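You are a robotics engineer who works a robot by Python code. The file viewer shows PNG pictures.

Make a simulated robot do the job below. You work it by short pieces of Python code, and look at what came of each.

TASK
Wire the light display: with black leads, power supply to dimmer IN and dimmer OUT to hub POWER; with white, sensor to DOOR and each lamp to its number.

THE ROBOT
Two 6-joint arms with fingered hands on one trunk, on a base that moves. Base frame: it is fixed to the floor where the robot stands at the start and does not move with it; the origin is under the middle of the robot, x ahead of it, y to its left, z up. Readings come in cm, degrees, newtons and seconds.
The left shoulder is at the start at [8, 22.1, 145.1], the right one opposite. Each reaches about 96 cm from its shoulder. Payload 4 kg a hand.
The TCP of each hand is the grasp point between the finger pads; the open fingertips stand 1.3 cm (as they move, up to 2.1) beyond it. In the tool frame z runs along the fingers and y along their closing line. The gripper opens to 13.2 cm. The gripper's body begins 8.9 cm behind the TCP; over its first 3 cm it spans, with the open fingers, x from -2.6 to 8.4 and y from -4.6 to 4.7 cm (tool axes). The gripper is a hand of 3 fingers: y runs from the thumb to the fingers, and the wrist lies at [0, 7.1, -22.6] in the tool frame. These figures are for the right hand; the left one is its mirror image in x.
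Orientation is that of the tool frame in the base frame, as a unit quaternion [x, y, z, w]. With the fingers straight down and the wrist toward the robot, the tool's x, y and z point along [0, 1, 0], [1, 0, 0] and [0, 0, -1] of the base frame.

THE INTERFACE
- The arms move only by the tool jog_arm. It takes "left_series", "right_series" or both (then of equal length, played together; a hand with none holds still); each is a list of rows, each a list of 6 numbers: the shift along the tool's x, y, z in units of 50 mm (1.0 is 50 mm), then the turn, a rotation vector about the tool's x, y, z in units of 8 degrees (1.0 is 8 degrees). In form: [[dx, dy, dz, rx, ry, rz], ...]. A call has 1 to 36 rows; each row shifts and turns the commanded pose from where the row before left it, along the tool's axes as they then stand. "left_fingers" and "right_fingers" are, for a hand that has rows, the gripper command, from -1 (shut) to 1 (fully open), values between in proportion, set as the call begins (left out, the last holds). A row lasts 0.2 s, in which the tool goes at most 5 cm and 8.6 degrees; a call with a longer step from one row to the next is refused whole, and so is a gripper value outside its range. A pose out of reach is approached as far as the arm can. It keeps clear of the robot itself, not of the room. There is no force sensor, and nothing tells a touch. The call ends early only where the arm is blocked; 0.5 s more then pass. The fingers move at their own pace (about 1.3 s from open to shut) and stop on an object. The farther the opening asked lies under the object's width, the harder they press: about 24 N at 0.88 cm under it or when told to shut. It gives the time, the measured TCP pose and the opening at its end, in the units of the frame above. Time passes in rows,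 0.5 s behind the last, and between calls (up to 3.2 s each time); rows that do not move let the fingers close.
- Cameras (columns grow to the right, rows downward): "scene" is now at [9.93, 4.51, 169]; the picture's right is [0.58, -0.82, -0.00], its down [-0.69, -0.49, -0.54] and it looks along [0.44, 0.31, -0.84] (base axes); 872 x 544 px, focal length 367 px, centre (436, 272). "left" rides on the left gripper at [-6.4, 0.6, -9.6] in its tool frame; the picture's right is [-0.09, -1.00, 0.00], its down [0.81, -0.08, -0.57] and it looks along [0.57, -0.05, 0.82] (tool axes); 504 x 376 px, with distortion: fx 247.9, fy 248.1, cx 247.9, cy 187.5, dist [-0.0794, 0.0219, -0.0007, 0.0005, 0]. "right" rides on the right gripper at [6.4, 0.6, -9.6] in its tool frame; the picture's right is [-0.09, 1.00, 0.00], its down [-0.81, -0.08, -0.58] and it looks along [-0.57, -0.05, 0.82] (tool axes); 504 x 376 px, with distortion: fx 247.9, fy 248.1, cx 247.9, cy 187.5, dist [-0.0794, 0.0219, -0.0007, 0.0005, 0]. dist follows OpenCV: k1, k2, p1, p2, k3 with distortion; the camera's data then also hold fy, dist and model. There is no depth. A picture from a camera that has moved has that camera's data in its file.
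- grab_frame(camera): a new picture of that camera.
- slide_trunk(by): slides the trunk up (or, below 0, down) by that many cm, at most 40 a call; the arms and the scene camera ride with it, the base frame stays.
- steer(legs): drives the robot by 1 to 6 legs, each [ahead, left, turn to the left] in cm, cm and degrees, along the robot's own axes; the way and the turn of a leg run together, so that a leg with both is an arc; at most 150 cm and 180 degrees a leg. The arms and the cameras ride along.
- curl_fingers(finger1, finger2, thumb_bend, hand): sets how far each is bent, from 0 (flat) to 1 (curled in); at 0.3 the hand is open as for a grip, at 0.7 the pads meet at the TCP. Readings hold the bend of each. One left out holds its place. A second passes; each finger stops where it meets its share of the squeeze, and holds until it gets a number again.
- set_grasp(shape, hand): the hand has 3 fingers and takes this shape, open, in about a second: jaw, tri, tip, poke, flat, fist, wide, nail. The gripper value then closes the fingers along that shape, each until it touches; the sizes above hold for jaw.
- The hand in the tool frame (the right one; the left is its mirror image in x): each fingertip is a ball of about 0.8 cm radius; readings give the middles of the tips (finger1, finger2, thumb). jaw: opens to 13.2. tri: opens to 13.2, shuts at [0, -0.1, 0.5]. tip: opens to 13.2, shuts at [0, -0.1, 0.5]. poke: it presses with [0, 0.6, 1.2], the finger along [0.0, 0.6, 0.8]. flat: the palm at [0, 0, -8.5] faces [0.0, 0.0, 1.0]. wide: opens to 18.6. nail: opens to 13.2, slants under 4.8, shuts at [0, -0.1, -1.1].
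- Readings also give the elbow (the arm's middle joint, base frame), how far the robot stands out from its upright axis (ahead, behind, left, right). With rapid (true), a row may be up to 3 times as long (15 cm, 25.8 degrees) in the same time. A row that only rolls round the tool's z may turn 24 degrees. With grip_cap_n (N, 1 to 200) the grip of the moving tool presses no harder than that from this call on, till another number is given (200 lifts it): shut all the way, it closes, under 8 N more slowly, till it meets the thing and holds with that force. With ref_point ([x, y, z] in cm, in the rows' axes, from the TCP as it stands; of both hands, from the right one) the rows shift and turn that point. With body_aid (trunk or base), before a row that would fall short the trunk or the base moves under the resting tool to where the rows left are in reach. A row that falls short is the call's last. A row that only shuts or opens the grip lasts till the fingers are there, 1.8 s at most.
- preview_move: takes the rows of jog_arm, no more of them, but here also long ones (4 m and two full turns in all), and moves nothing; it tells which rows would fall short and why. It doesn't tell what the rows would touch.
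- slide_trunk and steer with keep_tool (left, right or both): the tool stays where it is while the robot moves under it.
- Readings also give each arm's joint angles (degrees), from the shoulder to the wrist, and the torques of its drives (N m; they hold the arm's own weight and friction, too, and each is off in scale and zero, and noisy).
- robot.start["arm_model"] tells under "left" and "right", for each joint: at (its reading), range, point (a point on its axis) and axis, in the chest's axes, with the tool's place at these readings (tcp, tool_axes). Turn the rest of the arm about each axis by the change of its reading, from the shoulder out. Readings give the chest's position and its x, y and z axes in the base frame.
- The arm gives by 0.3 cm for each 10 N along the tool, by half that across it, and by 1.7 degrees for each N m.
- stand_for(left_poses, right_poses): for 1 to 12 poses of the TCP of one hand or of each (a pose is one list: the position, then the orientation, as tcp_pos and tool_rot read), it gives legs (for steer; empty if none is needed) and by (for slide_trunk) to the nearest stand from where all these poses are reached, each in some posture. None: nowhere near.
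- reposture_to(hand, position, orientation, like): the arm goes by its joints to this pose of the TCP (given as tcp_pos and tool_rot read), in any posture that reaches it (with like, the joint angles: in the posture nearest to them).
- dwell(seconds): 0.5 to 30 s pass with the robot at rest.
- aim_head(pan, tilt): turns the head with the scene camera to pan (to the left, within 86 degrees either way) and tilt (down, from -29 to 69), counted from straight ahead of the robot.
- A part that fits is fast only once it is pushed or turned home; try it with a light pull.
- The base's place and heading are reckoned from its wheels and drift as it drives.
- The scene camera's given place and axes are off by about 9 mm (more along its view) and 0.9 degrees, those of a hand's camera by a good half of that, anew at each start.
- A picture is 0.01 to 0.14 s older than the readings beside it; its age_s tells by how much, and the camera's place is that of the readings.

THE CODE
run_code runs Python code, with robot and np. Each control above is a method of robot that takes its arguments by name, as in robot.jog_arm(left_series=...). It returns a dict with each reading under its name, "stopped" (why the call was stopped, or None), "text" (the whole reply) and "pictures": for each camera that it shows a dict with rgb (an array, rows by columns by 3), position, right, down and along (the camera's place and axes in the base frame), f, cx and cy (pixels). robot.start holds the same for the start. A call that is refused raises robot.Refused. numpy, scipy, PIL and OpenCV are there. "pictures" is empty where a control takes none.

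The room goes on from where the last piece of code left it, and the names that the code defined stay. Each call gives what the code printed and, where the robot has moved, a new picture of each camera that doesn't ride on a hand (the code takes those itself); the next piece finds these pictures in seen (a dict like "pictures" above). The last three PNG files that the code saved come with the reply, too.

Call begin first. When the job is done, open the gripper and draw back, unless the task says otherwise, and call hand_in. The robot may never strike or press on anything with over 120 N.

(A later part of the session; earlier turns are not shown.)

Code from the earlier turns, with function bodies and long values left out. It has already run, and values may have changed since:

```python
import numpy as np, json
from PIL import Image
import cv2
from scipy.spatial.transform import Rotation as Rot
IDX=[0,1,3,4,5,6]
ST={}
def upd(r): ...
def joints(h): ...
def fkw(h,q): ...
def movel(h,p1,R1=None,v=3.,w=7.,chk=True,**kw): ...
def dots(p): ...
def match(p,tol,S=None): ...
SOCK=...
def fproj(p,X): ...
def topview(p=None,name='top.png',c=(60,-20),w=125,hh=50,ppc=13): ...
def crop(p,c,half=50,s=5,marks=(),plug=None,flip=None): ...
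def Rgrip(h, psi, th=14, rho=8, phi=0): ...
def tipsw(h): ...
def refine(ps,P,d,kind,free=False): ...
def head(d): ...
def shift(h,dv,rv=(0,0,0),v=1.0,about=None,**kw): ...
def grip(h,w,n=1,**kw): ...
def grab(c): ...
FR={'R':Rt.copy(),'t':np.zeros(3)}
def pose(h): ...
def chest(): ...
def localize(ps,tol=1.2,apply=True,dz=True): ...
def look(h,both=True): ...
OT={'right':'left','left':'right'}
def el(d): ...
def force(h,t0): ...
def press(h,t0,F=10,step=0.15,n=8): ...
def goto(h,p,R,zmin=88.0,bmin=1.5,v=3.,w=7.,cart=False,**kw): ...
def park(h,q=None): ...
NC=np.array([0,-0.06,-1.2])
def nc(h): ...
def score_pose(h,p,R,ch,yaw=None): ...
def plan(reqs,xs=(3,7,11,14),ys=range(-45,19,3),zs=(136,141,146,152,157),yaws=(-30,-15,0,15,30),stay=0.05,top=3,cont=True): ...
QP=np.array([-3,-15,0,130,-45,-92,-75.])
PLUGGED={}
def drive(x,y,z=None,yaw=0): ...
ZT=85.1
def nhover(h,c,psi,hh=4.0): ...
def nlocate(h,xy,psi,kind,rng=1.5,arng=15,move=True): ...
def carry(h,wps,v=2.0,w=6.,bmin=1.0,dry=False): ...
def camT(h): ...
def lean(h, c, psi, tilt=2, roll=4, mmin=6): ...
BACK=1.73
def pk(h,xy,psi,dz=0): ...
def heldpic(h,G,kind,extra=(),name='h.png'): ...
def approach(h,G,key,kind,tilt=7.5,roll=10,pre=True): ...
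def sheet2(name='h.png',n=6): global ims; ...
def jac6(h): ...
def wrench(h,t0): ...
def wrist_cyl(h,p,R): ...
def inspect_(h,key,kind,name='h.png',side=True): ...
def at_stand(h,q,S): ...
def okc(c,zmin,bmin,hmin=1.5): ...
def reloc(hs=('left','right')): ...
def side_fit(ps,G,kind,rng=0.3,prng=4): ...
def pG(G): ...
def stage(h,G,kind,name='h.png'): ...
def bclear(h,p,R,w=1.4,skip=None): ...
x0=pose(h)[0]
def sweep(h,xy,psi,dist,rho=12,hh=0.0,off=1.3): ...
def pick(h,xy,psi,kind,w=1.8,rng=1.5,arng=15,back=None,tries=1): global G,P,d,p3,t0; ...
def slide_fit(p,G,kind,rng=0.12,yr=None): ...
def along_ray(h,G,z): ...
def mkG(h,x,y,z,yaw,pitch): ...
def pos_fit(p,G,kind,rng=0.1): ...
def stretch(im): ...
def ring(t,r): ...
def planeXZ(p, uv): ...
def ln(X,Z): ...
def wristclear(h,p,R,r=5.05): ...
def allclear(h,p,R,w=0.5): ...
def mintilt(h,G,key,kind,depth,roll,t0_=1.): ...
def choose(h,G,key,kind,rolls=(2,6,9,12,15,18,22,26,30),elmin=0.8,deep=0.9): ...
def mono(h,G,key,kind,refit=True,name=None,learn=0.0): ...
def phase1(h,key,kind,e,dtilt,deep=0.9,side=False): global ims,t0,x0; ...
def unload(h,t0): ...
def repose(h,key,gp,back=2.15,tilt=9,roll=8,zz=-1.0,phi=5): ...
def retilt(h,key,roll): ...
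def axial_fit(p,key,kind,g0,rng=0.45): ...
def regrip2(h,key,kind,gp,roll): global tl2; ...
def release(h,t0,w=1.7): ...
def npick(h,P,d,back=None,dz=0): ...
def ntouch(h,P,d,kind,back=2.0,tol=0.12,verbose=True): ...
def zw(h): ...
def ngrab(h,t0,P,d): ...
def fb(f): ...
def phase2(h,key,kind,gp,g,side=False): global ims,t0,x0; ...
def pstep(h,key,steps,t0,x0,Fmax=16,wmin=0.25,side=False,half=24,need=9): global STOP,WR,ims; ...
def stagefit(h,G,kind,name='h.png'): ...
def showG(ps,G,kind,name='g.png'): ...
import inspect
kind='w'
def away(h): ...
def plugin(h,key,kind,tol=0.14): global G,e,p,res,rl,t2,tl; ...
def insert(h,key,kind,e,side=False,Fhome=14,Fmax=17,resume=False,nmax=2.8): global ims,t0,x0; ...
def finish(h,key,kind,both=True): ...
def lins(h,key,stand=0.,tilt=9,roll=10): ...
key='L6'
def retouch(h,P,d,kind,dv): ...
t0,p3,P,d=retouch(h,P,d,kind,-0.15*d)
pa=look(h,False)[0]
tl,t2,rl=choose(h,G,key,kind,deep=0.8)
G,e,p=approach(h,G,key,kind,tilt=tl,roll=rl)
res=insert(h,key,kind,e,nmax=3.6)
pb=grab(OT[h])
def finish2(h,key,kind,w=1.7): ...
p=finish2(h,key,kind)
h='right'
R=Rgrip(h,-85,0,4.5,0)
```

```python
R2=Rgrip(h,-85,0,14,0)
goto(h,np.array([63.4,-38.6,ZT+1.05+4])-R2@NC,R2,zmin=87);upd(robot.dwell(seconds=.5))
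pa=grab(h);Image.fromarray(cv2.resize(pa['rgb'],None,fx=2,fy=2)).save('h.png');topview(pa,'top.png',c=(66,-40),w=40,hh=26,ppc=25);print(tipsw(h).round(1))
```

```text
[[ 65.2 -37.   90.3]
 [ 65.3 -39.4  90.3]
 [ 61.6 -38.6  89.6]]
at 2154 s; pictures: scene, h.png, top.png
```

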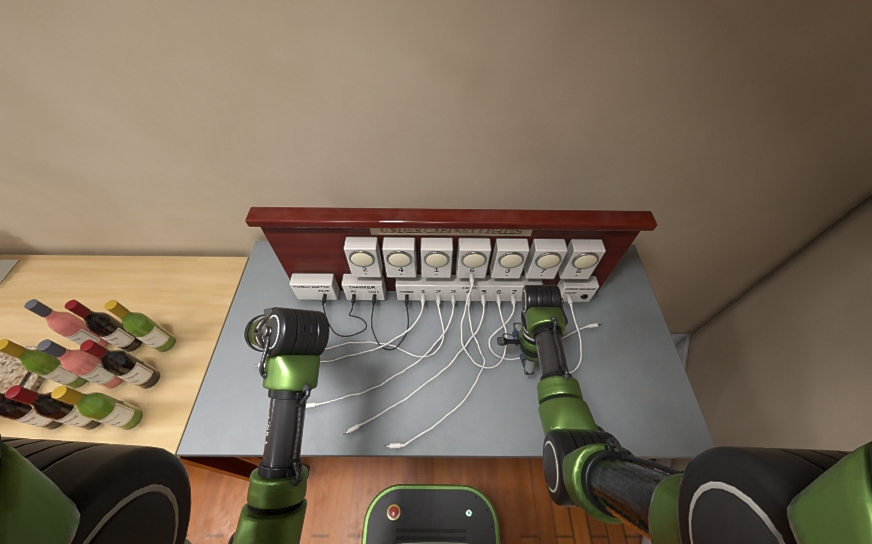

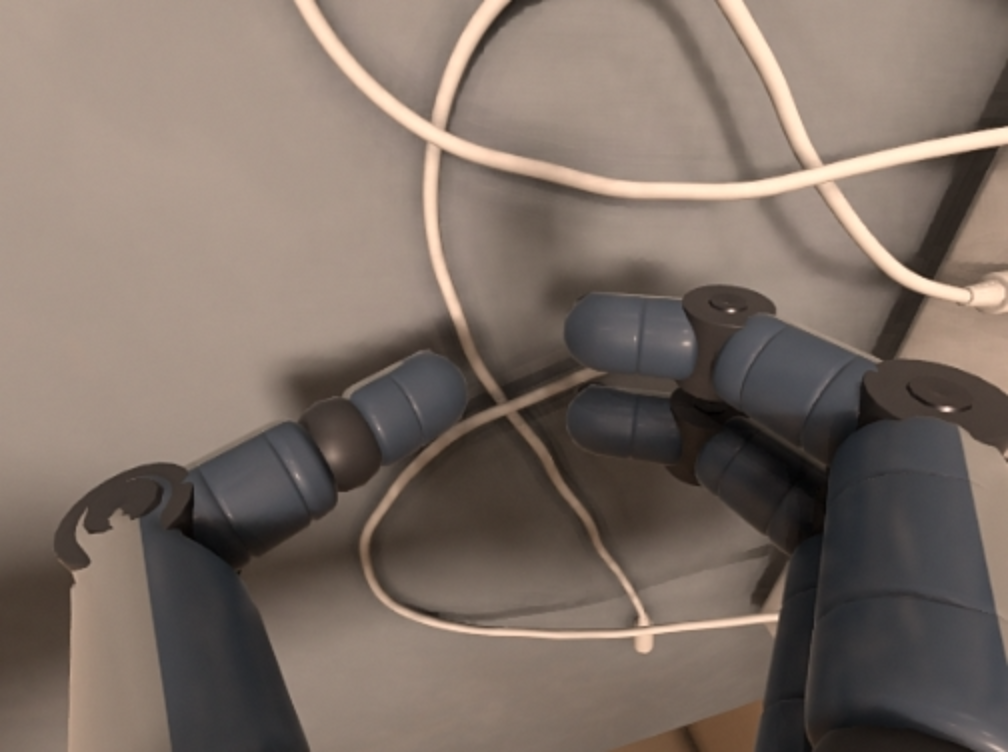

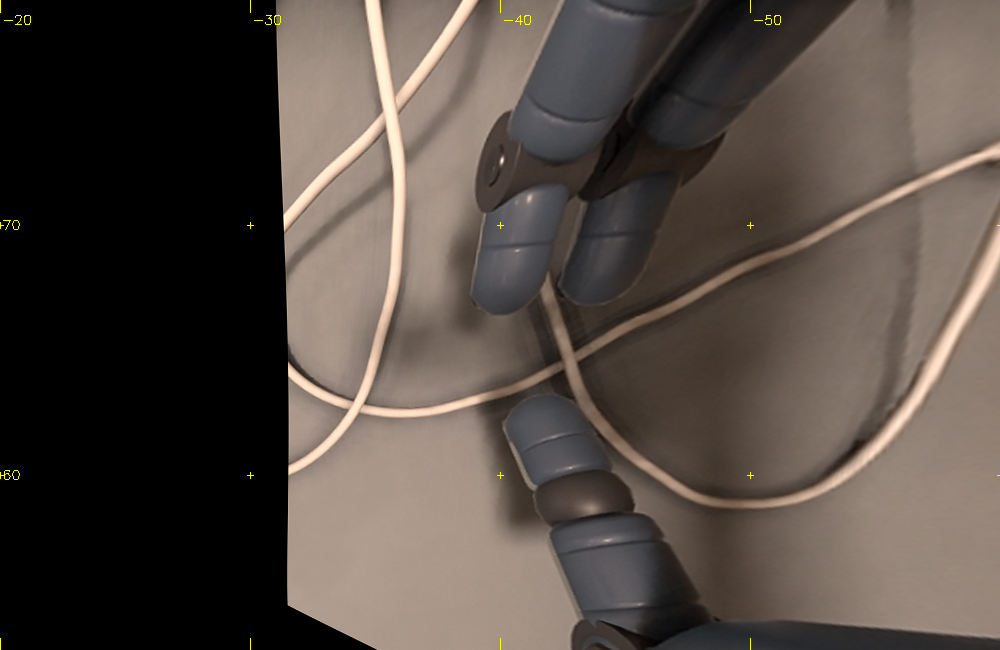

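```python
R=Rgrip(h,-89,0,4.5,0)
movel(h,np.array([63.1,-38.6,ZT+1.05+1.2])-R@NC,R,v=1.0,w=3);shift(h,(0,0,-0.4));t0=np.array(ST[h+'_joint torques']);shift(h,(0,0,-0.5));f=press(h,t0,1.8,0.1);print(f.round(1),tipsw(h).round(2))
L=[grab(h)['rgb']]
for k in range(2):
    shift(h,(-5.5,0,0),v=0.5);print(force(h,t0).round(1),tipsw(h)[:,2].round(2),joints(h).round());L.append(grab(h)['rgb'])
Image.fromarray(np.hstack(L)).save('h.png')
```

```text
[ 0.5  1.4 -3.5] [[ 65.03 -37.47  85.96]
 [ 65.   -39.86  86.03]
 [ 61.31 -38.71  86.06]]
[-2.4 -0.2 -5.9] [86.   86.07 86.  ] [   2.    8.    0.   68.   -2. -111.   -3.]
[-3.2  0.5 -6.7] [86.38 86.26 86.24] [   2.   -1.    0.   78.   -2. -113.   -3.]
at 2165 s; pictures: scene, h.png
```

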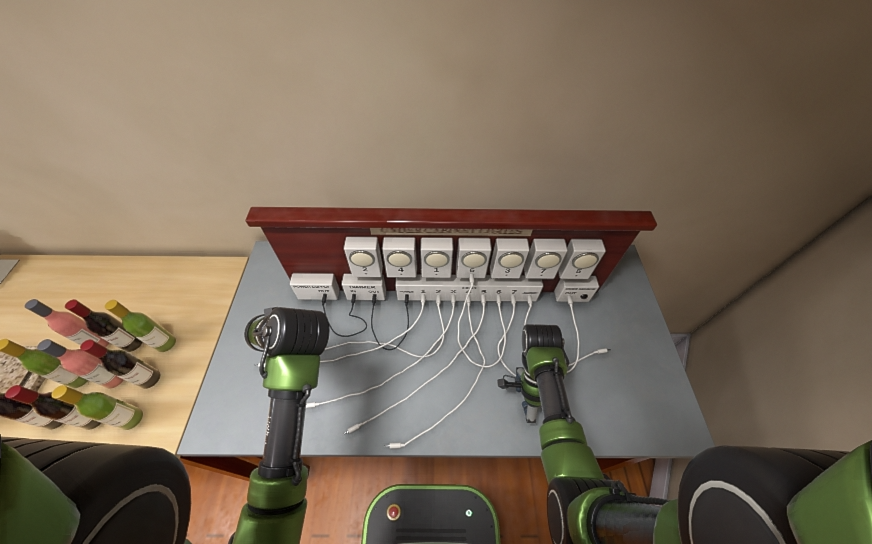

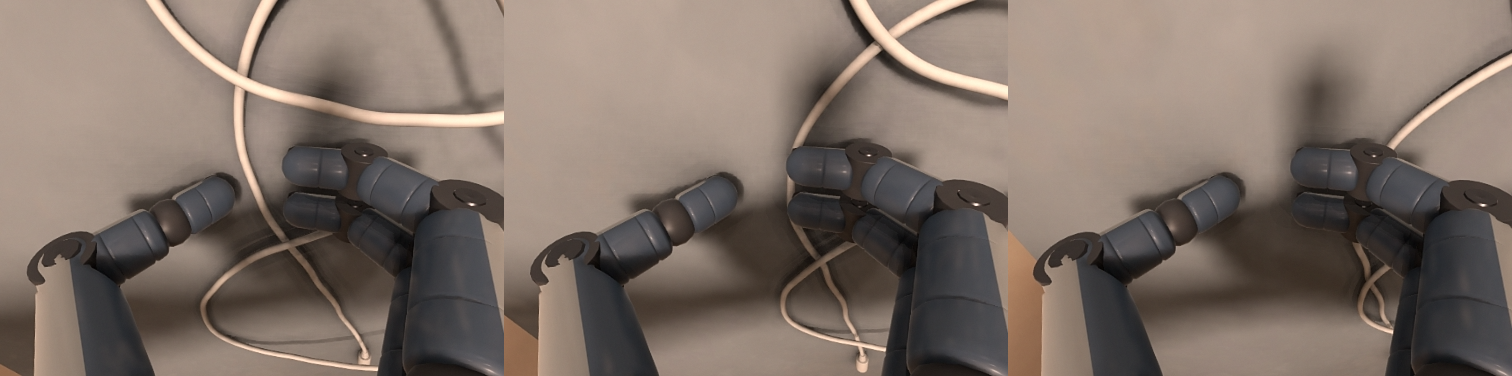

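```python
R2=Rgrip(h,-89,0,16,0);movel(h,nc(h)+[0,0,4]-R2@NC,R2,v=1.0,w=4)
goto(h,*fkw(h,np.array([-3,5,0,130,-45,-92,-75.]))[:2]) if False else park(h)
upd(robot.dwell(seconds=.5));pa=grab(h);Image.fromarray(cv2.resize(pa['rgb'],None,fx=1.5,fy=1.5)).save('h.png');topview(pa,'top.png',c=(64,-47),w=50,hh=32,ppc=20)
```

```text
at 2170 s; pictures: scene, h.png, top.png
```

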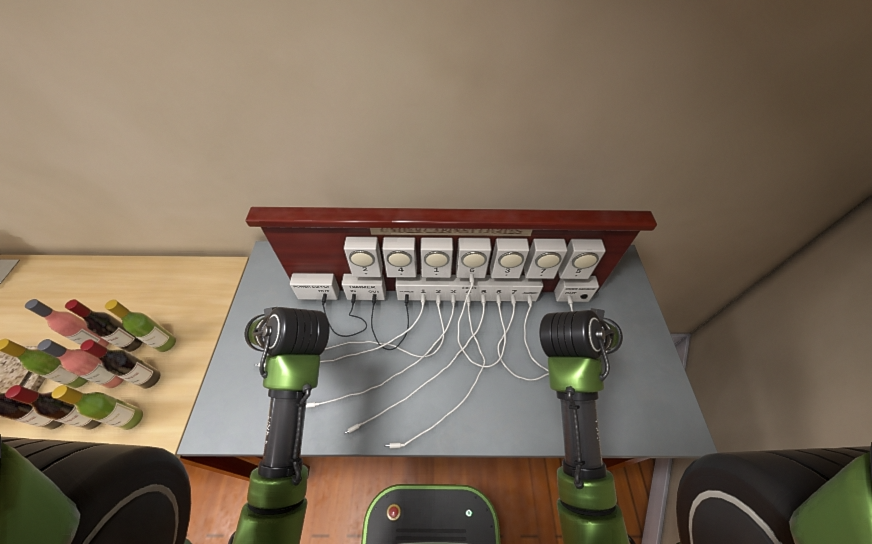

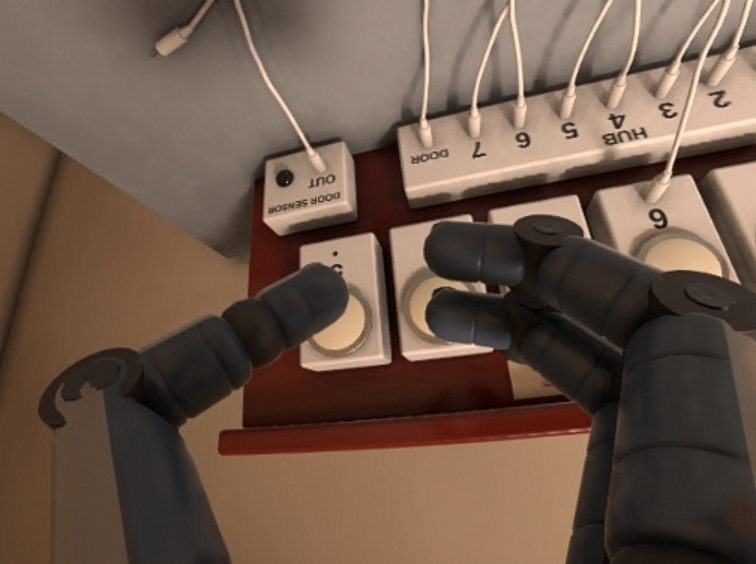

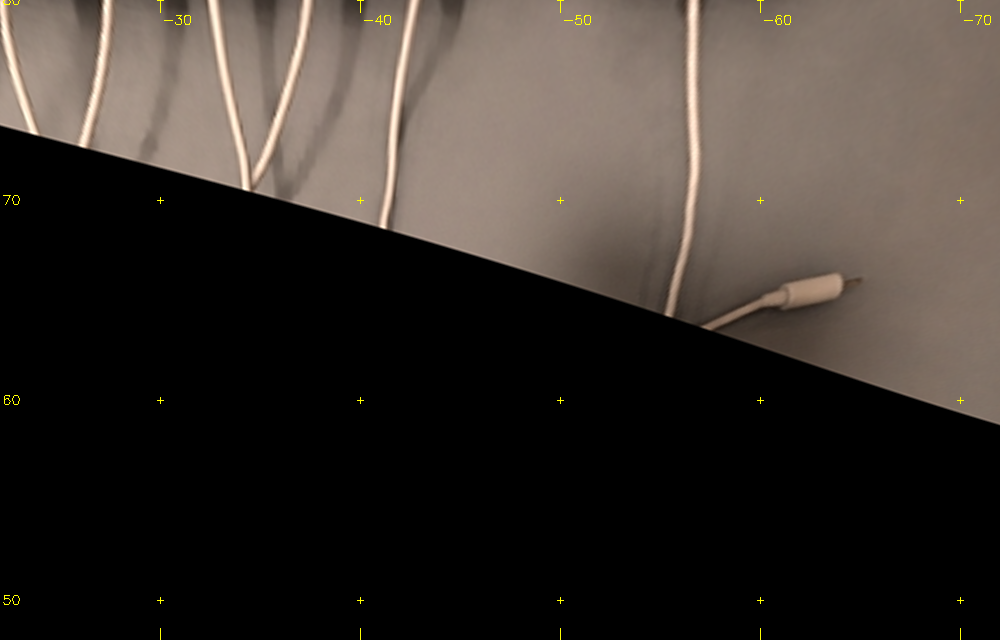

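```python
xy=(65.4,-62.5);psi=-77;key='L7';h='right'
rq=[pk(h,xy,psi),nhover(h,xy,psi),lins(h,key,-1.4,11,12),lins(h,key,3,5,12)];rq[1]=(h,)+tuple(rq[1])
for st_ in [(13.9,-14.8,157,0),(13.9,-14.8,152,0),(13.9,-14.8,148,0),(14,-22,157,0),(14,-22,153,0),(14,-28,157,0),(14,-22,157,15)]:
    print(st_,[(round(s_[0]),None if s_[1] is None else np.round(s_[1][IDX]).astype(int).tolist()) for s_ in [score_pose(*r,st_[:3],st_[3]) for r in rq]])
```

```text
(13.9, -14.8, 157, 0) [(-99, None), (17, [24, 34, 34, -25, -97, -35]), (37, [6, 24, 69, -26, -78, -97]), (30, [5, 20, 75, -27, -85, -101])]
(13.9, -14.8, 152, 0) [(17, [25, 31, 40, -26, -98, -41]), (7, [24, 28, 52, -27, -108, -41]), (30, [6, 24, 77, -25, -85, -100]), (22, [5, 21, 83, -27, -93, -104])]
(13.9, -14.8, 148, 0) [(8, [25, 28, 53, -27, -107, -46]), (0, [24, 27, 62, -28, -115, -45]), (24, [6, 25, 82, -25, -91, -103]), (17, [5, 22, 88, -27, -98, -107])]
(14, -22, 157, 0) [(14, [17, 32, 30, -22, -92, -31]), (10, [17, 26, 47, -22, -105, -31]), (34, [-2, 24, 69, -28, -81, -90]), (26, [-3, 20, 76, -28, -89, -94])]
(14, -22, 153, 0) [(12, [17, 26, 48, -23, -103, -36]), (2, [17, 23, 59, -23, -113, -35]), (28, [-2, 24, 76, -27, -87, -93]), (20, [-3, 20, 82, -28, -95, -97])]
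(14, -28, 157, 0) [(18, [11, 27, 39, -19, -97, -27]), (6, [10, 23, 52, -19, -109, -26]), (31, [-9, 25, 68, -29, -84, -84]), (23, [-9, 21, 75, -28, -92, -88])]
(14, -22, 157, 15) [(18, [38, 20, 50, -25, -97, -39]), (8, [37, 17, 61, -25, -107, -38]), (31, [16, 14, 83, -27, -84, -95]), (24, [15, 11, 89, -28, -91, -98])]
at 2170 s; pictures: none, as the robot has not moved
```

```python
c_=chest()[0];drive(c_[0],c_[1],153.5,0);print(reloc())
ok=pick(h,xy,psi,kind)
wps=[lean(h,(63,-62.5,89.5),-78),lean(h,(54,-61,89.5),-90),lean(h,(44,-53,90),-95),lean(h,(47,-49,99),-65),lean(h,(55,-46,103),-28),lean(h,(64,-44,105),0,tilt=5,roll=8)]
print(carry(h,wps,dry=True))
```

```text
chest [ 13.8 -15.3 153.5] 0.3
localize [-0.151 -1.568  0.364  3.215] n [1, 2] rms 0.65
[-0.151 -1.568  0.364  3.215]
plug [ 66.9  -62.09  85.66] psi -71.1 fit 6 clear (3.96, 8) margin 17
touch F [ 1.1  0.1 -5.3] z [86.34 86.37 86.33] back 1.63 lat 0.08 dpsi 4.0 fit 11
touch F [ 1.2 -0.8 -3.7] z [86.47 86.51 86.32] back 1.39 lat 0.25 dpsi -4.6 fit 10
touch F [ 1.2  0.9 -3.6] z [86.47 86.5  86.38] back 1.62 lat 0.03 dpsi -0.5 fit 11
touch F [ 2.6 -0.7 -5.9] z [86.4  86.43 86.29] back 1.73 lat 0.08 dpsi -0.5 fit 11
shut w 0.0 up w 0.0 dy 1.07 1.10
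G [-1.77 -0.25 -0.51] yaw -7.5 pitch 2.8
BAD GRIP
(0, array([   2.899,    3.533,    0.   ,  110.293,  -33.394, -104.773, -101.031]), array([ 88.1,   7.6, -65.2, -33.1,  24.9]))
at 2198 s; pictures: scene, h.png
```

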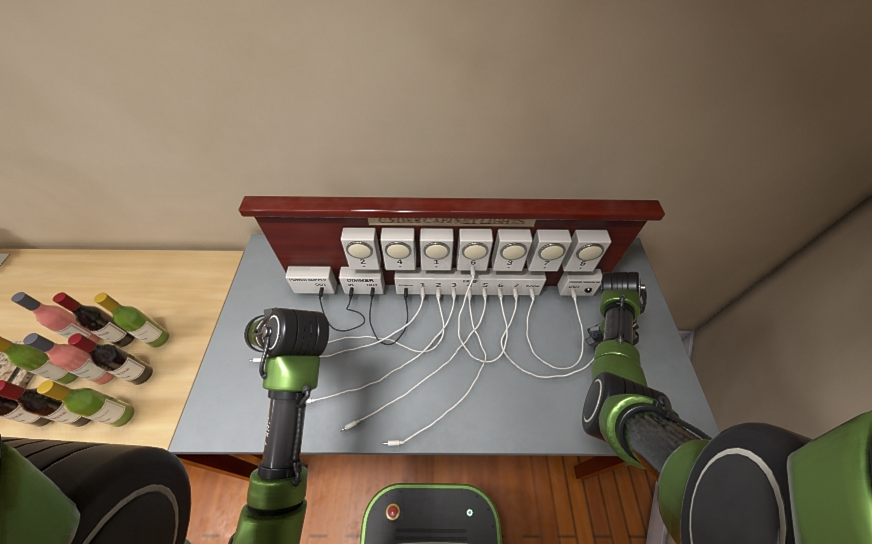

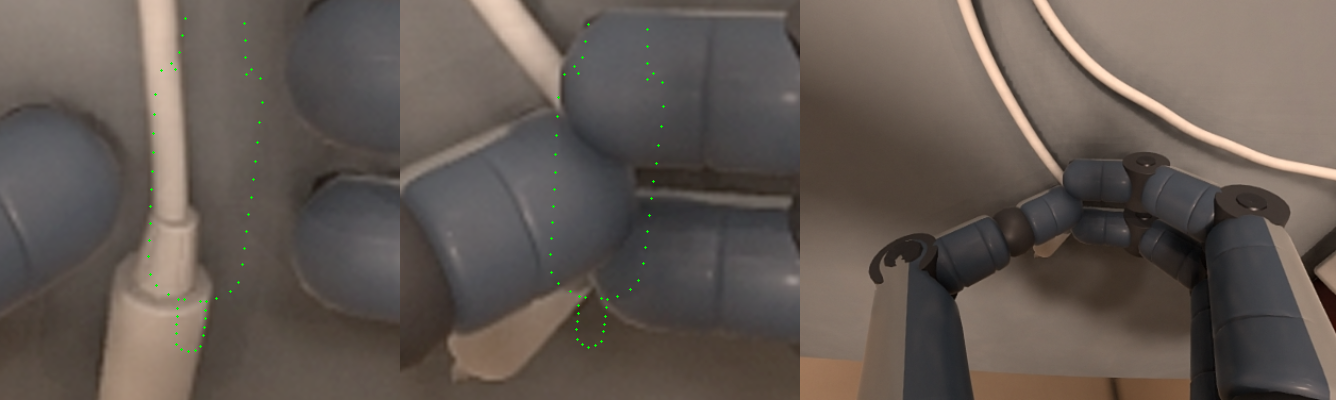

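```python
x=np.array([-0.151,-1.568,0.364,3.215])
cs=[]
for g_ in ('left','right'):
    pp,R=fkw(g_,np.array(QP,float))[:2];cs.append(pp+R@camT(g_)[0])
print(cs,grab('left')['position'])
c=np.mean(cs,0)-x[:3];dR=Rot.from_rotvec([0,0,x[3]/50]).as_matrix();dt=c-dR@c+x[:3]
FR['t']=dR.T@(FR['t']-dt);FR['R']=FR['R']@dR
print('chest',chest()[0].round(2),head(chest()[1][:,0]));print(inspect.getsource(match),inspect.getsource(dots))
pa=grab('left');im=pa['rgb'].copy();im=cv2.resize(im,None,fx=2,fy=2)
for k,S in SOCK.items():
    u=fproj(pa,S)[0]
    if (S-pa['position'])@pa['along']>0: cv2.drawMarker(im,tuple(np.round(u*2+0.5).astype(int).tolist()),(255,0,0),cv2.MARKER_CROSS,8,1)
Image.fromarray(im).save('h.png')
```

```text
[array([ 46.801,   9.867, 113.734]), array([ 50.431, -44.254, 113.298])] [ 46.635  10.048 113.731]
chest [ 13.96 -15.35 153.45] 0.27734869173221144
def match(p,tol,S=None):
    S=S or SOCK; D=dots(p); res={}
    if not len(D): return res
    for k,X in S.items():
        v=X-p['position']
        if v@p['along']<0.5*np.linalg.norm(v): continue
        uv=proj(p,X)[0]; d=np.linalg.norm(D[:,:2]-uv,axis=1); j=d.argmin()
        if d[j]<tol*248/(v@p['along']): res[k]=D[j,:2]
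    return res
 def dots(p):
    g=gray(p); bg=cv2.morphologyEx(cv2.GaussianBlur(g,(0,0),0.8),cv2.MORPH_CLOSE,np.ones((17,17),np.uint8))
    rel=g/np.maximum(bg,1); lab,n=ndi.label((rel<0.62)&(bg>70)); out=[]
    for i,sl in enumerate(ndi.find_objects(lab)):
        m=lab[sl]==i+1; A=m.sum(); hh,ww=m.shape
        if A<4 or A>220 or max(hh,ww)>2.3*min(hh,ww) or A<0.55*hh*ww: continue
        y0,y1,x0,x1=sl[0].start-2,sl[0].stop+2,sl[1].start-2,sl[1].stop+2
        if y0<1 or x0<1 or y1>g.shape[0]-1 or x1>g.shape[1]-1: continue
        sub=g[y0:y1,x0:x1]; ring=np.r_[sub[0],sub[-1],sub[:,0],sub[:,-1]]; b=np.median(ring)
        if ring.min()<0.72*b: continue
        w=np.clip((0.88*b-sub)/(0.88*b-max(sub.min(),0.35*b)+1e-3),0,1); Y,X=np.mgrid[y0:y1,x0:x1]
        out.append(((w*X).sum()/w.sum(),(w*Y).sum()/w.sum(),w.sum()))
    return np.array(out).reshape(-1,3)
at 2198 s; pictures: h.png
```

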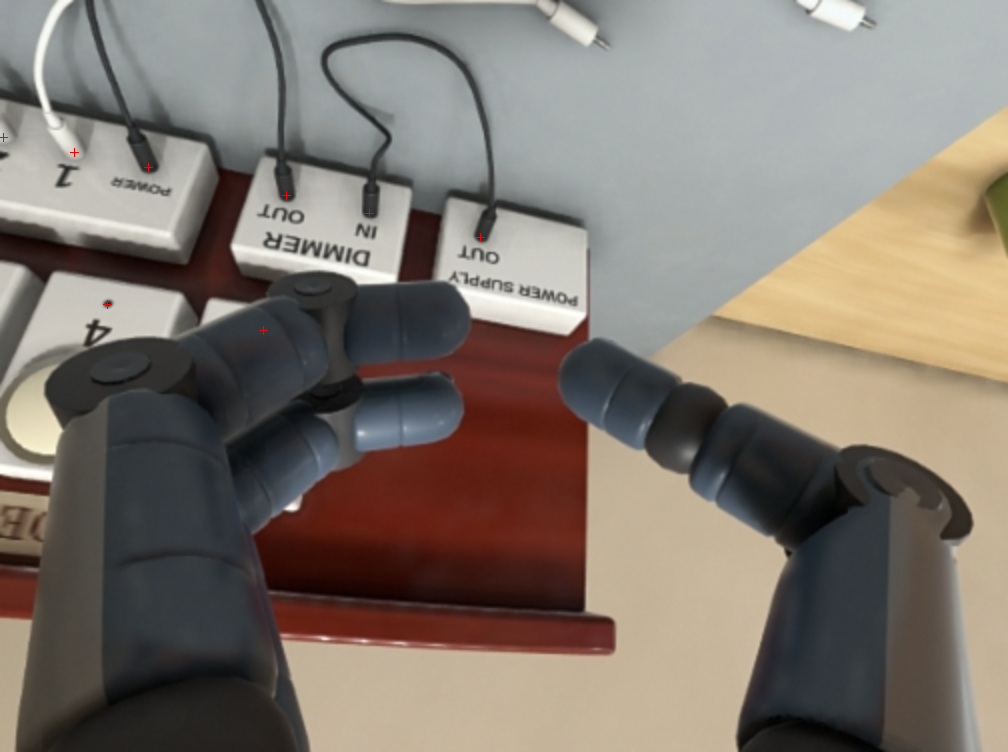

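```python
_match0=match
def match(p,tol,S=None): return _match0(p,tol,S or {k:v for k,v in SOCK.items() if k not in PLUGGED})
def reloc(hs=('left','right')):
    upd(robot.dwell(seconds=.5));ps=[grab(x) for x in hs];x=localize(ps,tol=0.9,apply=False)
    if x is None or abs(x[3])>0.7 or np.linalg.norm(x[:2])>0.8 or abs(x[2])>0.2: print('reloc not applied');return x
    return localize(ps,tol=0.9)
def pick(h,xy,psi,kind,w=1.8,rng=1.5,arng=15,back=None,move=True):
    global P,d,t0,p3,G
    P,d,p2=nlocate(h,xy,psi,kind,rng=rng,arng=arng,move=move)
    if refine([p2],P,d,kind)[2]<19:
        print('POOR FIT');Image.fromarray(np.hstack([crop(p2,P-d,47,4,plug=(P,d,kind)),p2['rgb']])).save('h.png');return False
    grip(h,w,6,grip_cap_n=5)
    t0,p3,P,d=ntouch(h,P,d,kind,back=back or BACK,tol=0.09)
    for k in range(2):
        if not 1.6<p3['back']<1.86: t0,p3,P,d=retouch(h,P,d,kind,-0.7*(BACK-p3['back'])*d)
    G,ok=ngrab(h,t0,P,d)
    G=heldpic(h,G,kind,[crop(p3,P-d,50,4,plug=(P,d,kind))]);print('OK' if ok else 'BAD GRIP');return ok
shift(h,(0,0,-0.8),v=0.4);grip(h,2.1,7,grip_cap_n=5);shift(h,(0,0,3.5),v=1);upd(robot.dwell(seconds=.5))
pa=grab(h);Image.fromarray(cv2.resize(pa['rgb'],None,fx=1.5,fy=1.5)).save('h.png');topview(pa,'top.png',c=(64,-62),w=30,hh=24,ppc=25)
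```

```text
at 2203 s; pictures: scene, h.png, top.png
```

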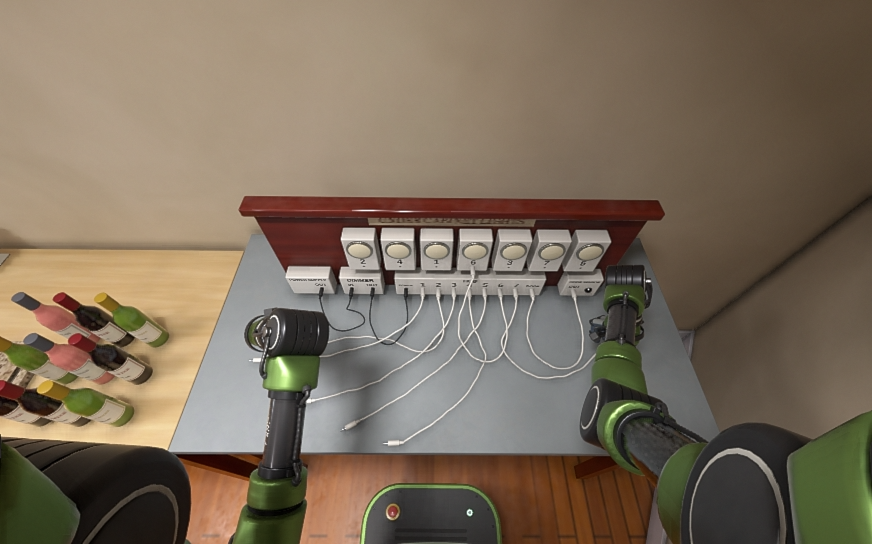

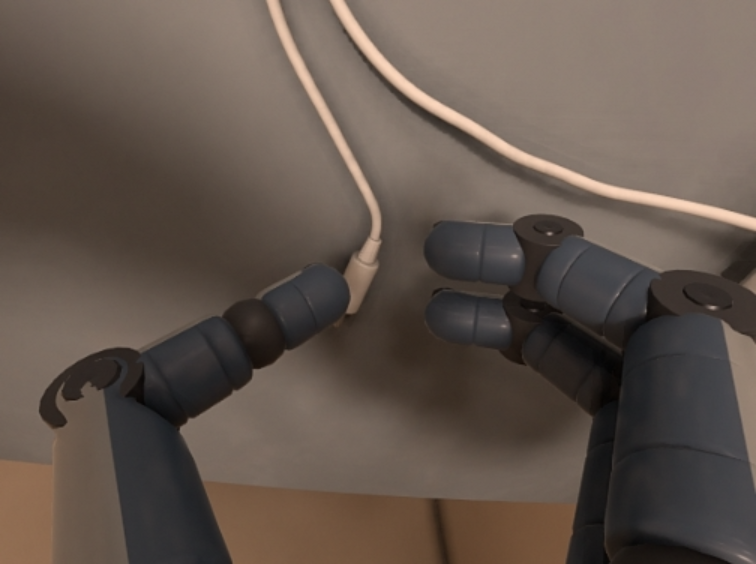

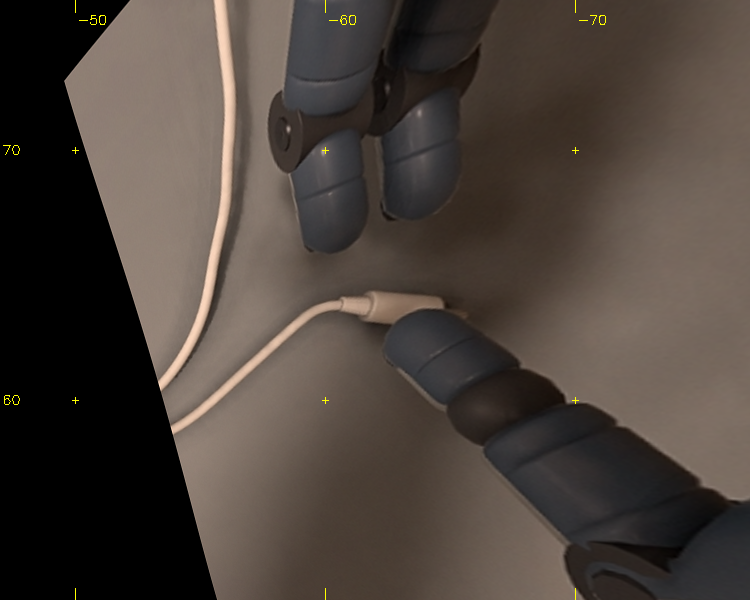

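```python
xy=(63.6,-63.2);psi=-96
print([round(score_pose(*r,chest()[0])[0]) for r in [pk(h,xy,psi),(h,)+tuple(nhover(h,xy,psi))]])
ok=pick(h,xy,psi,kind)
wps=[lean(h,(62,-62.5,89.5),-92),lean(h,(55,-60,92),-80),lean(h,(53,-54,99),-55),lean(h,(57,-48,103),-25),lean(h,(64,-44,105),0,tilt=5,roll=8)]
print(carry(h,wps,dry=True))
```

```text
[14, 3]
plug [ 63.49 -64.07  85.66] psi -95.4 fit 38 clear (7.22, 22) margin 13
touch F [ 0.6 -0.5 -3.6] z [86.11 86.11 86.08] back 1.56 lat 0.04 dpsi 0.3 fit 37
touch F [ 1.5  0.  -4.4] z [86.08 86.09 86.17] back 1.71 lat -0.03 dpsi 0.2 fit 39
shut w 0.65 up w 0.56 dy 2.16 2.03
G [-1.83 -0.32 -0.75] yaw -6.8 pitch 2.8
OK
(0, array([   3.872,    5.628,    0.   ,  108.386,  -32.417, -102.615, -104.821]), array([ 88.5,  10.5, -64.5, -30.4,  28.8]))
at 2221 s; pictures: scene, h.png
```

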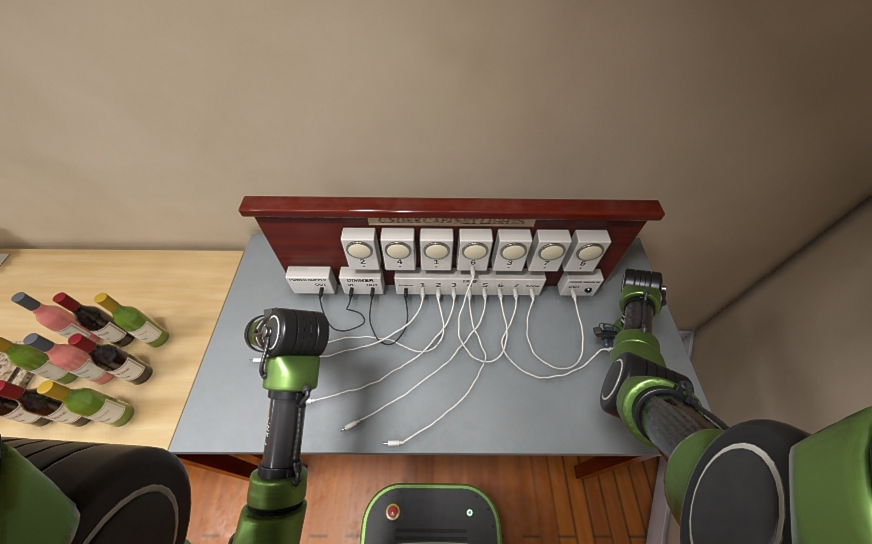

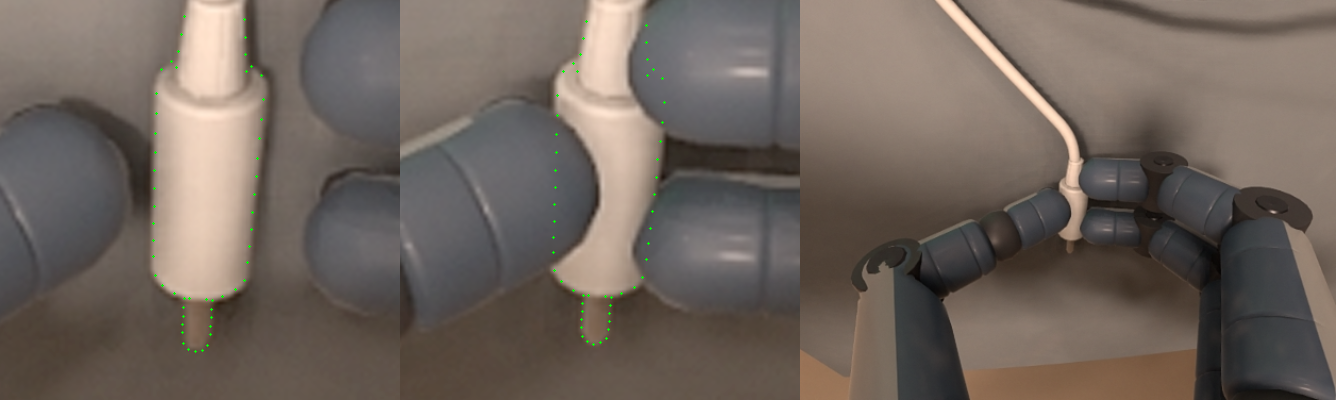

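```python
wps[-1]=lean(h,(64,-42,105.5),0,tilt=5,roll=8)
carry(h,wps);print(ST[h+'_width']);G=stage(h,G,kind,'s.png')
```

```text
0.46
watch (19, 95, -0.8, 2, 56) m 18 [102.8   5.3 -36.3   9.1   1.8]
prior G [-1.97 -0.34 -0.47] yaw -6.8 pitch 2.8 | side G [-1.85 -0.33 -0.59] yaw -6.5 pitch 6.8 [-0.17  4.08 -0.04] fit 12 w 0.43
at 2231 s; pictures: scene, s.png
```

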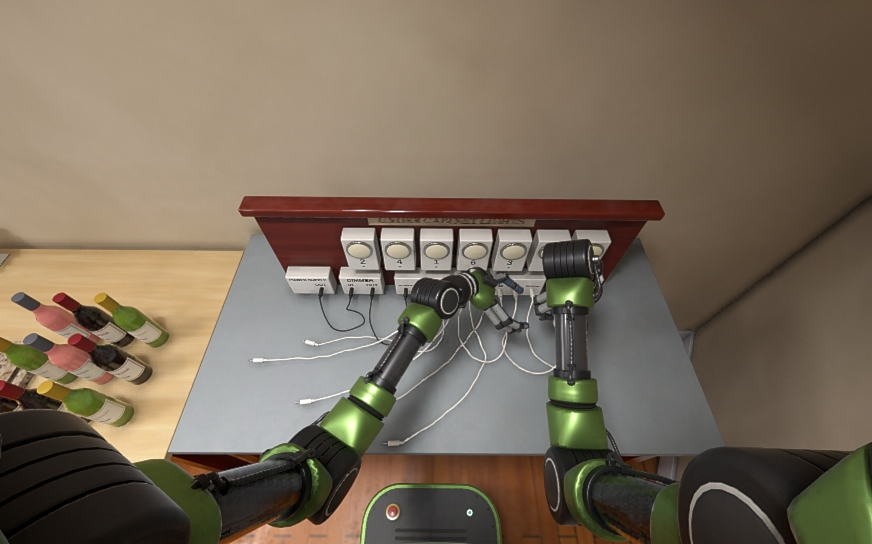

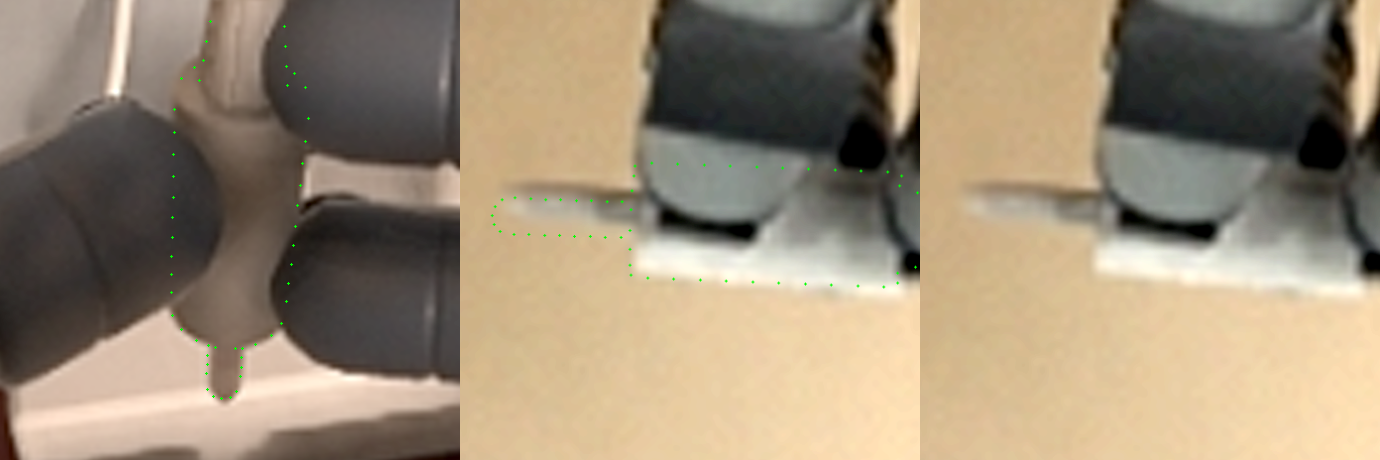

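```python
G=mkG(h,1.81,-0.33,-0.63,-6.5,4.0);pa=look(h,False)[0];G,x=pos_fit(pa,G,kind,0.06);print(pG(G))
def lampin(h,key,kind,tol=0.14):
    global G,e,p,tl,t2,rl,res
    tl,t2,rl=choose(h,G,key,kind,deep=1.2,rolls=(6,9,12,15,18));w0=ST[h+'_width']
    G,e,p=approach(h,G,key,kind,tilt=tl,roll=rl)
    if w0-ST[h+'_width']>0.06:
        G=along_ray(h,G,G[0][2]+0.6*(w0-ST[h+'_width']));G,e,p=mono(h,G,key,kind,refit=False,name=None)
    if abs(e[1])<tol and abs(e[2])<tol:
        res=insert(h,key,kind,e,nmax=3.6);print(res,'el %.1f'%el(pose(h)[1]@G[1]),allclear(h,*pose(h)));sheet2()
    else: print('not lined up')
away(h);lampin(h,key,kind)
```

```text
G [-1.81 -0.32 -0.63] yaw -6.5 pitch 4.0
tilt in, deep, roll (7.0, 8.25, 18, 'el 0.8 -> 2.0 margin 25')
seated clearance (-0.48, 17) open (-0.48, 17) margin 28 el 0.8
L7 gap,left,up [3.04 0.01 0.14] psi -0.1 el 0.9 dt [0.   0.03 0.02] 1 slide 0
L7 gap,left,up [ 1.32 -0.04  0.03] psi -0.1 el 0.9 dt [-0.03  0.07 -0.01] 1 slide [-0.   -0.01]
L7 gap,left,up [ 0.5  -0.05 -0.07] psi -0.1 el 0.9 dt [-0.01  0.03 -0.01] 1 slide 0
L7 gap,left,up [ 0.46  0.04 -0.02] psi -0.1 el 0.9 dt [ 0.04 -0.03  0.04] 1 slide 0
w 0.43
0.17 -0.02|0.20 -0.13|F 0.3 0.1 -0.2 M0.6 w0.43
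0.15 0.00|0.49 -0.01|F -0.1 -0.0 -0.0 M-0.2 w0.43
0.15 0.00|0.49 -0.15|F 0.3 -0.0 -0.1 M0.9 w0.43
0.15 0.00|0.63 -0.09|F -0.2 0.1 0.3 M0.9 w0.43
0.15 0.00|0.94 -0.10|F 1.1 -1.0 -0.6 M0.9 w0.43
0.20 0.00|1.09 -0.16|F 2.4 -0.1 0.1 M0.9 w0.42
0.20 0.03|1.07 0.01|F 3.7 -0.8 0.4 M0.7 w0.42
0.20 0.01|1.36 -0.10|F 2.9 0.2 0.2 M1.2 w0.42
0.20 0.02|1.49 -0.01|F 5.1 0.5 1.0 M0.9 w0.43
0.20 -0.01|1.55 -0.05|F 6.6 1.1 0.8 M1.0 w0.43
0.20 -0.00|1.88 -0.07|F 9.9 0.1 0.4 M1.0 w0.44
0.20 0.01|1.96 -0.12|F 7.3 -0.4 0.3 M0.5 w0.44
0.20 0.02|2.14 -0.09|F 8.9 0.4 0.8 M1.3 w0.44
0.20 -0.00|2.16 -0.11|F 12.7 -1.5 -1.2 M1.0 w0.44
0.20 0.09|2.18 -0.12|F 16.2 -1.3 -0.1 M0.7 w0.50
('home', np.float64(1.7185397043807176)) el 4.0 (-0.06, 10)
at 2250 s; pictures: scene, a.png, h.png
```

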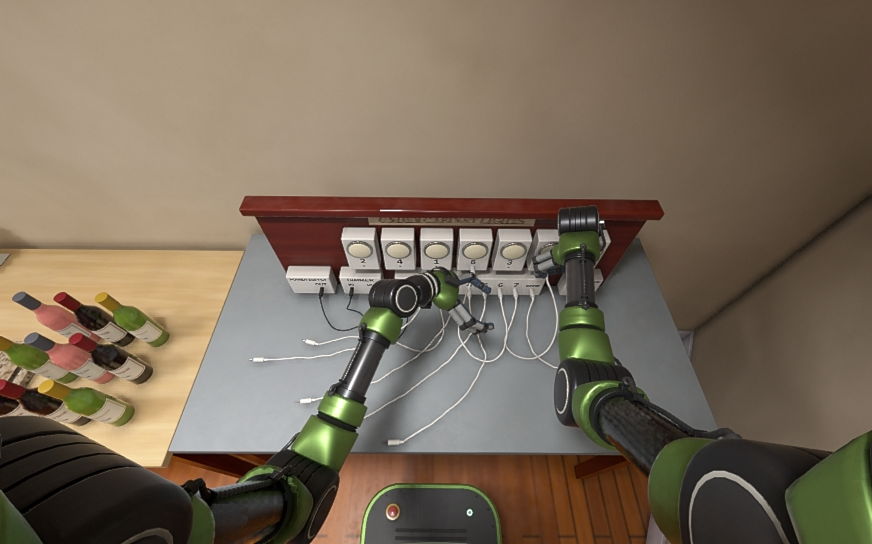

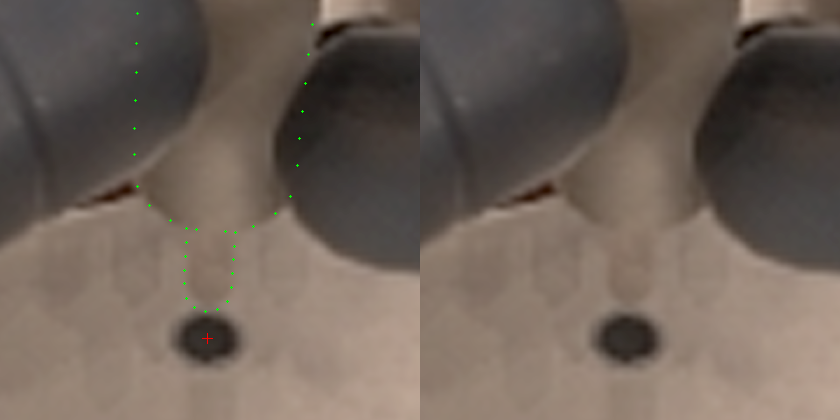

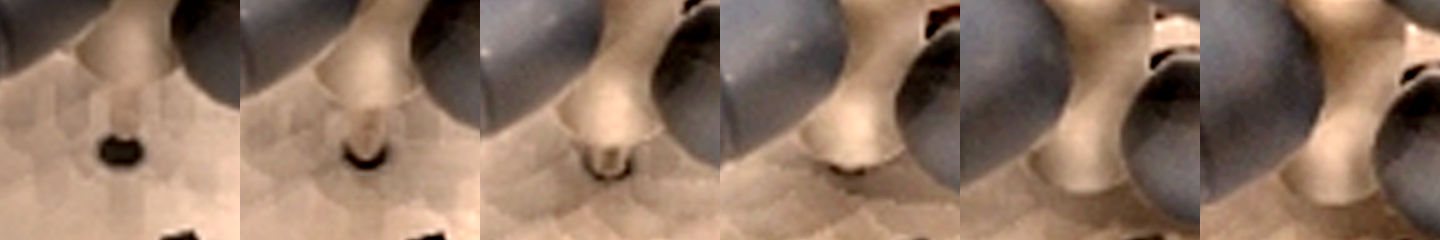

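```python
p=finish2(h,key,kind)
```

```text
unloaded [1.  1.1 1.5]
at 2267 s; pictures: scene, h.png, top.png
```

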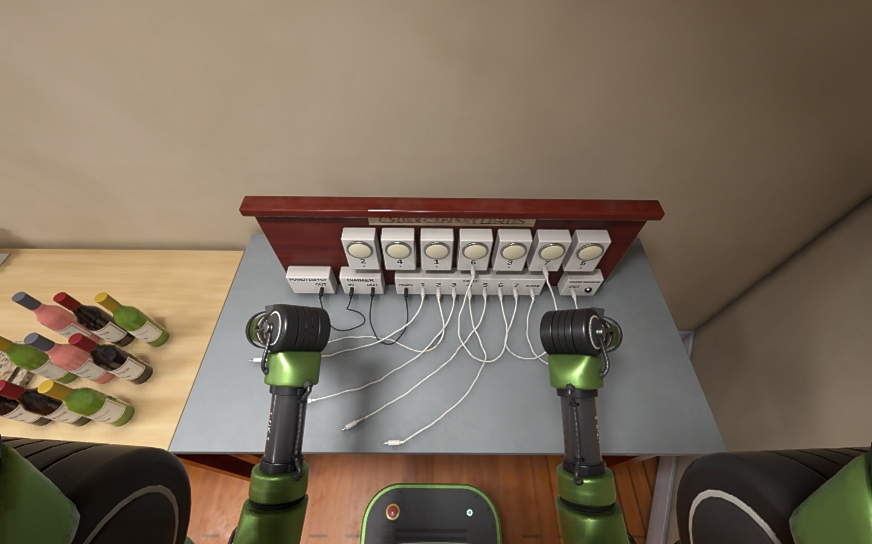

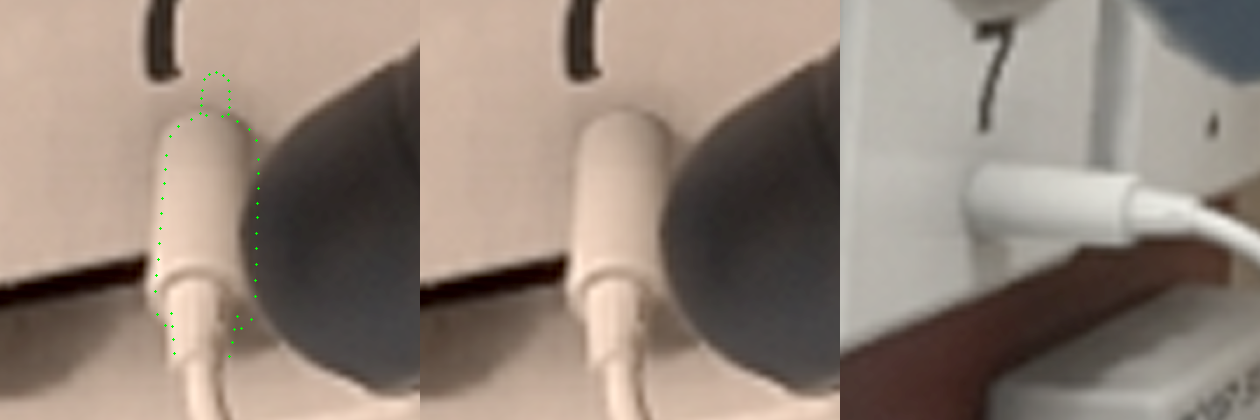

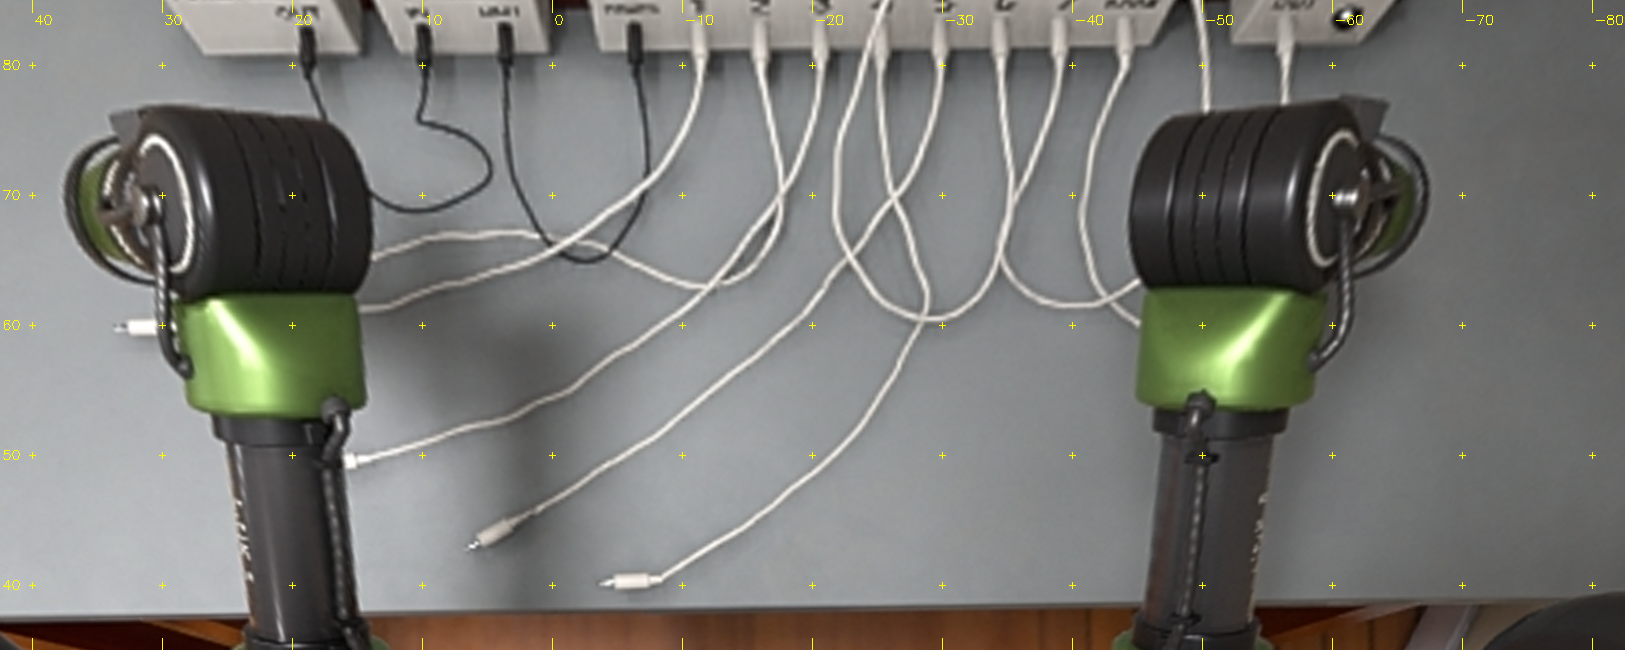

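```python
xy=(44,4.5);psi=120;key='L5'
for h in ('right','left'):
    rq=[pk(h,xy,psi),(h,)+tuple(nhover(h,xy,psi)),lins(h,key,-1.4,11,14),lins(h,key,3,5,14)]
    print(h,plan(rq,yaws=(-30,-15,0,15,30),ys=range(-39,19,3),zs=(146,152,157)))
```

```text
[ 17.   7. -12. 152.  30.] [[-31, -9, 94, -17, -52, -148], [-31, -11, 103, -18, -57, -146], [56, 29, 70, -17, -76, -119], [57, 25, 76, -19, -83, -123]]
[ 17.   7. -12. 157.  30.] [[-31, -7, 84, -19, -44, -145], [-31, -10, 93, -20, -49, -143], [56, 29, 61, -18, -68, -117], [57, 25, 68, -20, -75, -120]]
[ 19.8   7.   -9.  152.   30. ] [[-28, -13, 98, -15, -51, -152], [-28, -15, 106, -16, -56, -149], [59, 31, 65, -16, -73, -121], [60, 28, 72, -19, -81, -125]]
right (7, -12, 152, 30)
[ -3.  14. -15. 152.   0.] []
[ -3.2  14.  -15.2 152.    0.3] []
[ -3.2  14.  -15.  152.   15. ] []
left (14, -15, 152, 0)
at 2267 s; pictures: none, as the robot has not moved
```

```python
h='right';drive(7,-12,155,30);print(reloc());p=topview();print(pose('left')[0],pose('right')[0])
def marks(c,name='h.png'):
    pa=grab(c);im=cv2.resize(pa['rgb'],None,fx=2,fy=2)
    for k,S in SOCK.items():
        u=fproj(pa,S)[0]
        if (S-pa['position'])@pa['along']>0.4*np.linalg.norm(S-pa['position']): cv2.drawMarker(im,tuple(np.round(u*2+0.5).astype(int).tolist()),(255,0,0),cv2.MARKER_CROSS,8,1)
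    Image.fromarray(im).save(name)
marks('right')
```

```text
chest [  6.8 -11.9 154.7] 30.8
localize [ 0.096 -0.346  0.035 -0.412] n [0, 3] rms 0.08
localize [ 0.096 -0.346  0.035 -0.412] n [0, 3] rms 0.08
[ 0.096 -0.346  0.035 -0.412]
[ 31.009  36.292 110.284] [ 60.823 -14.481 109.724]
at 2271 s; pictures: scene, top.png, h.png
```

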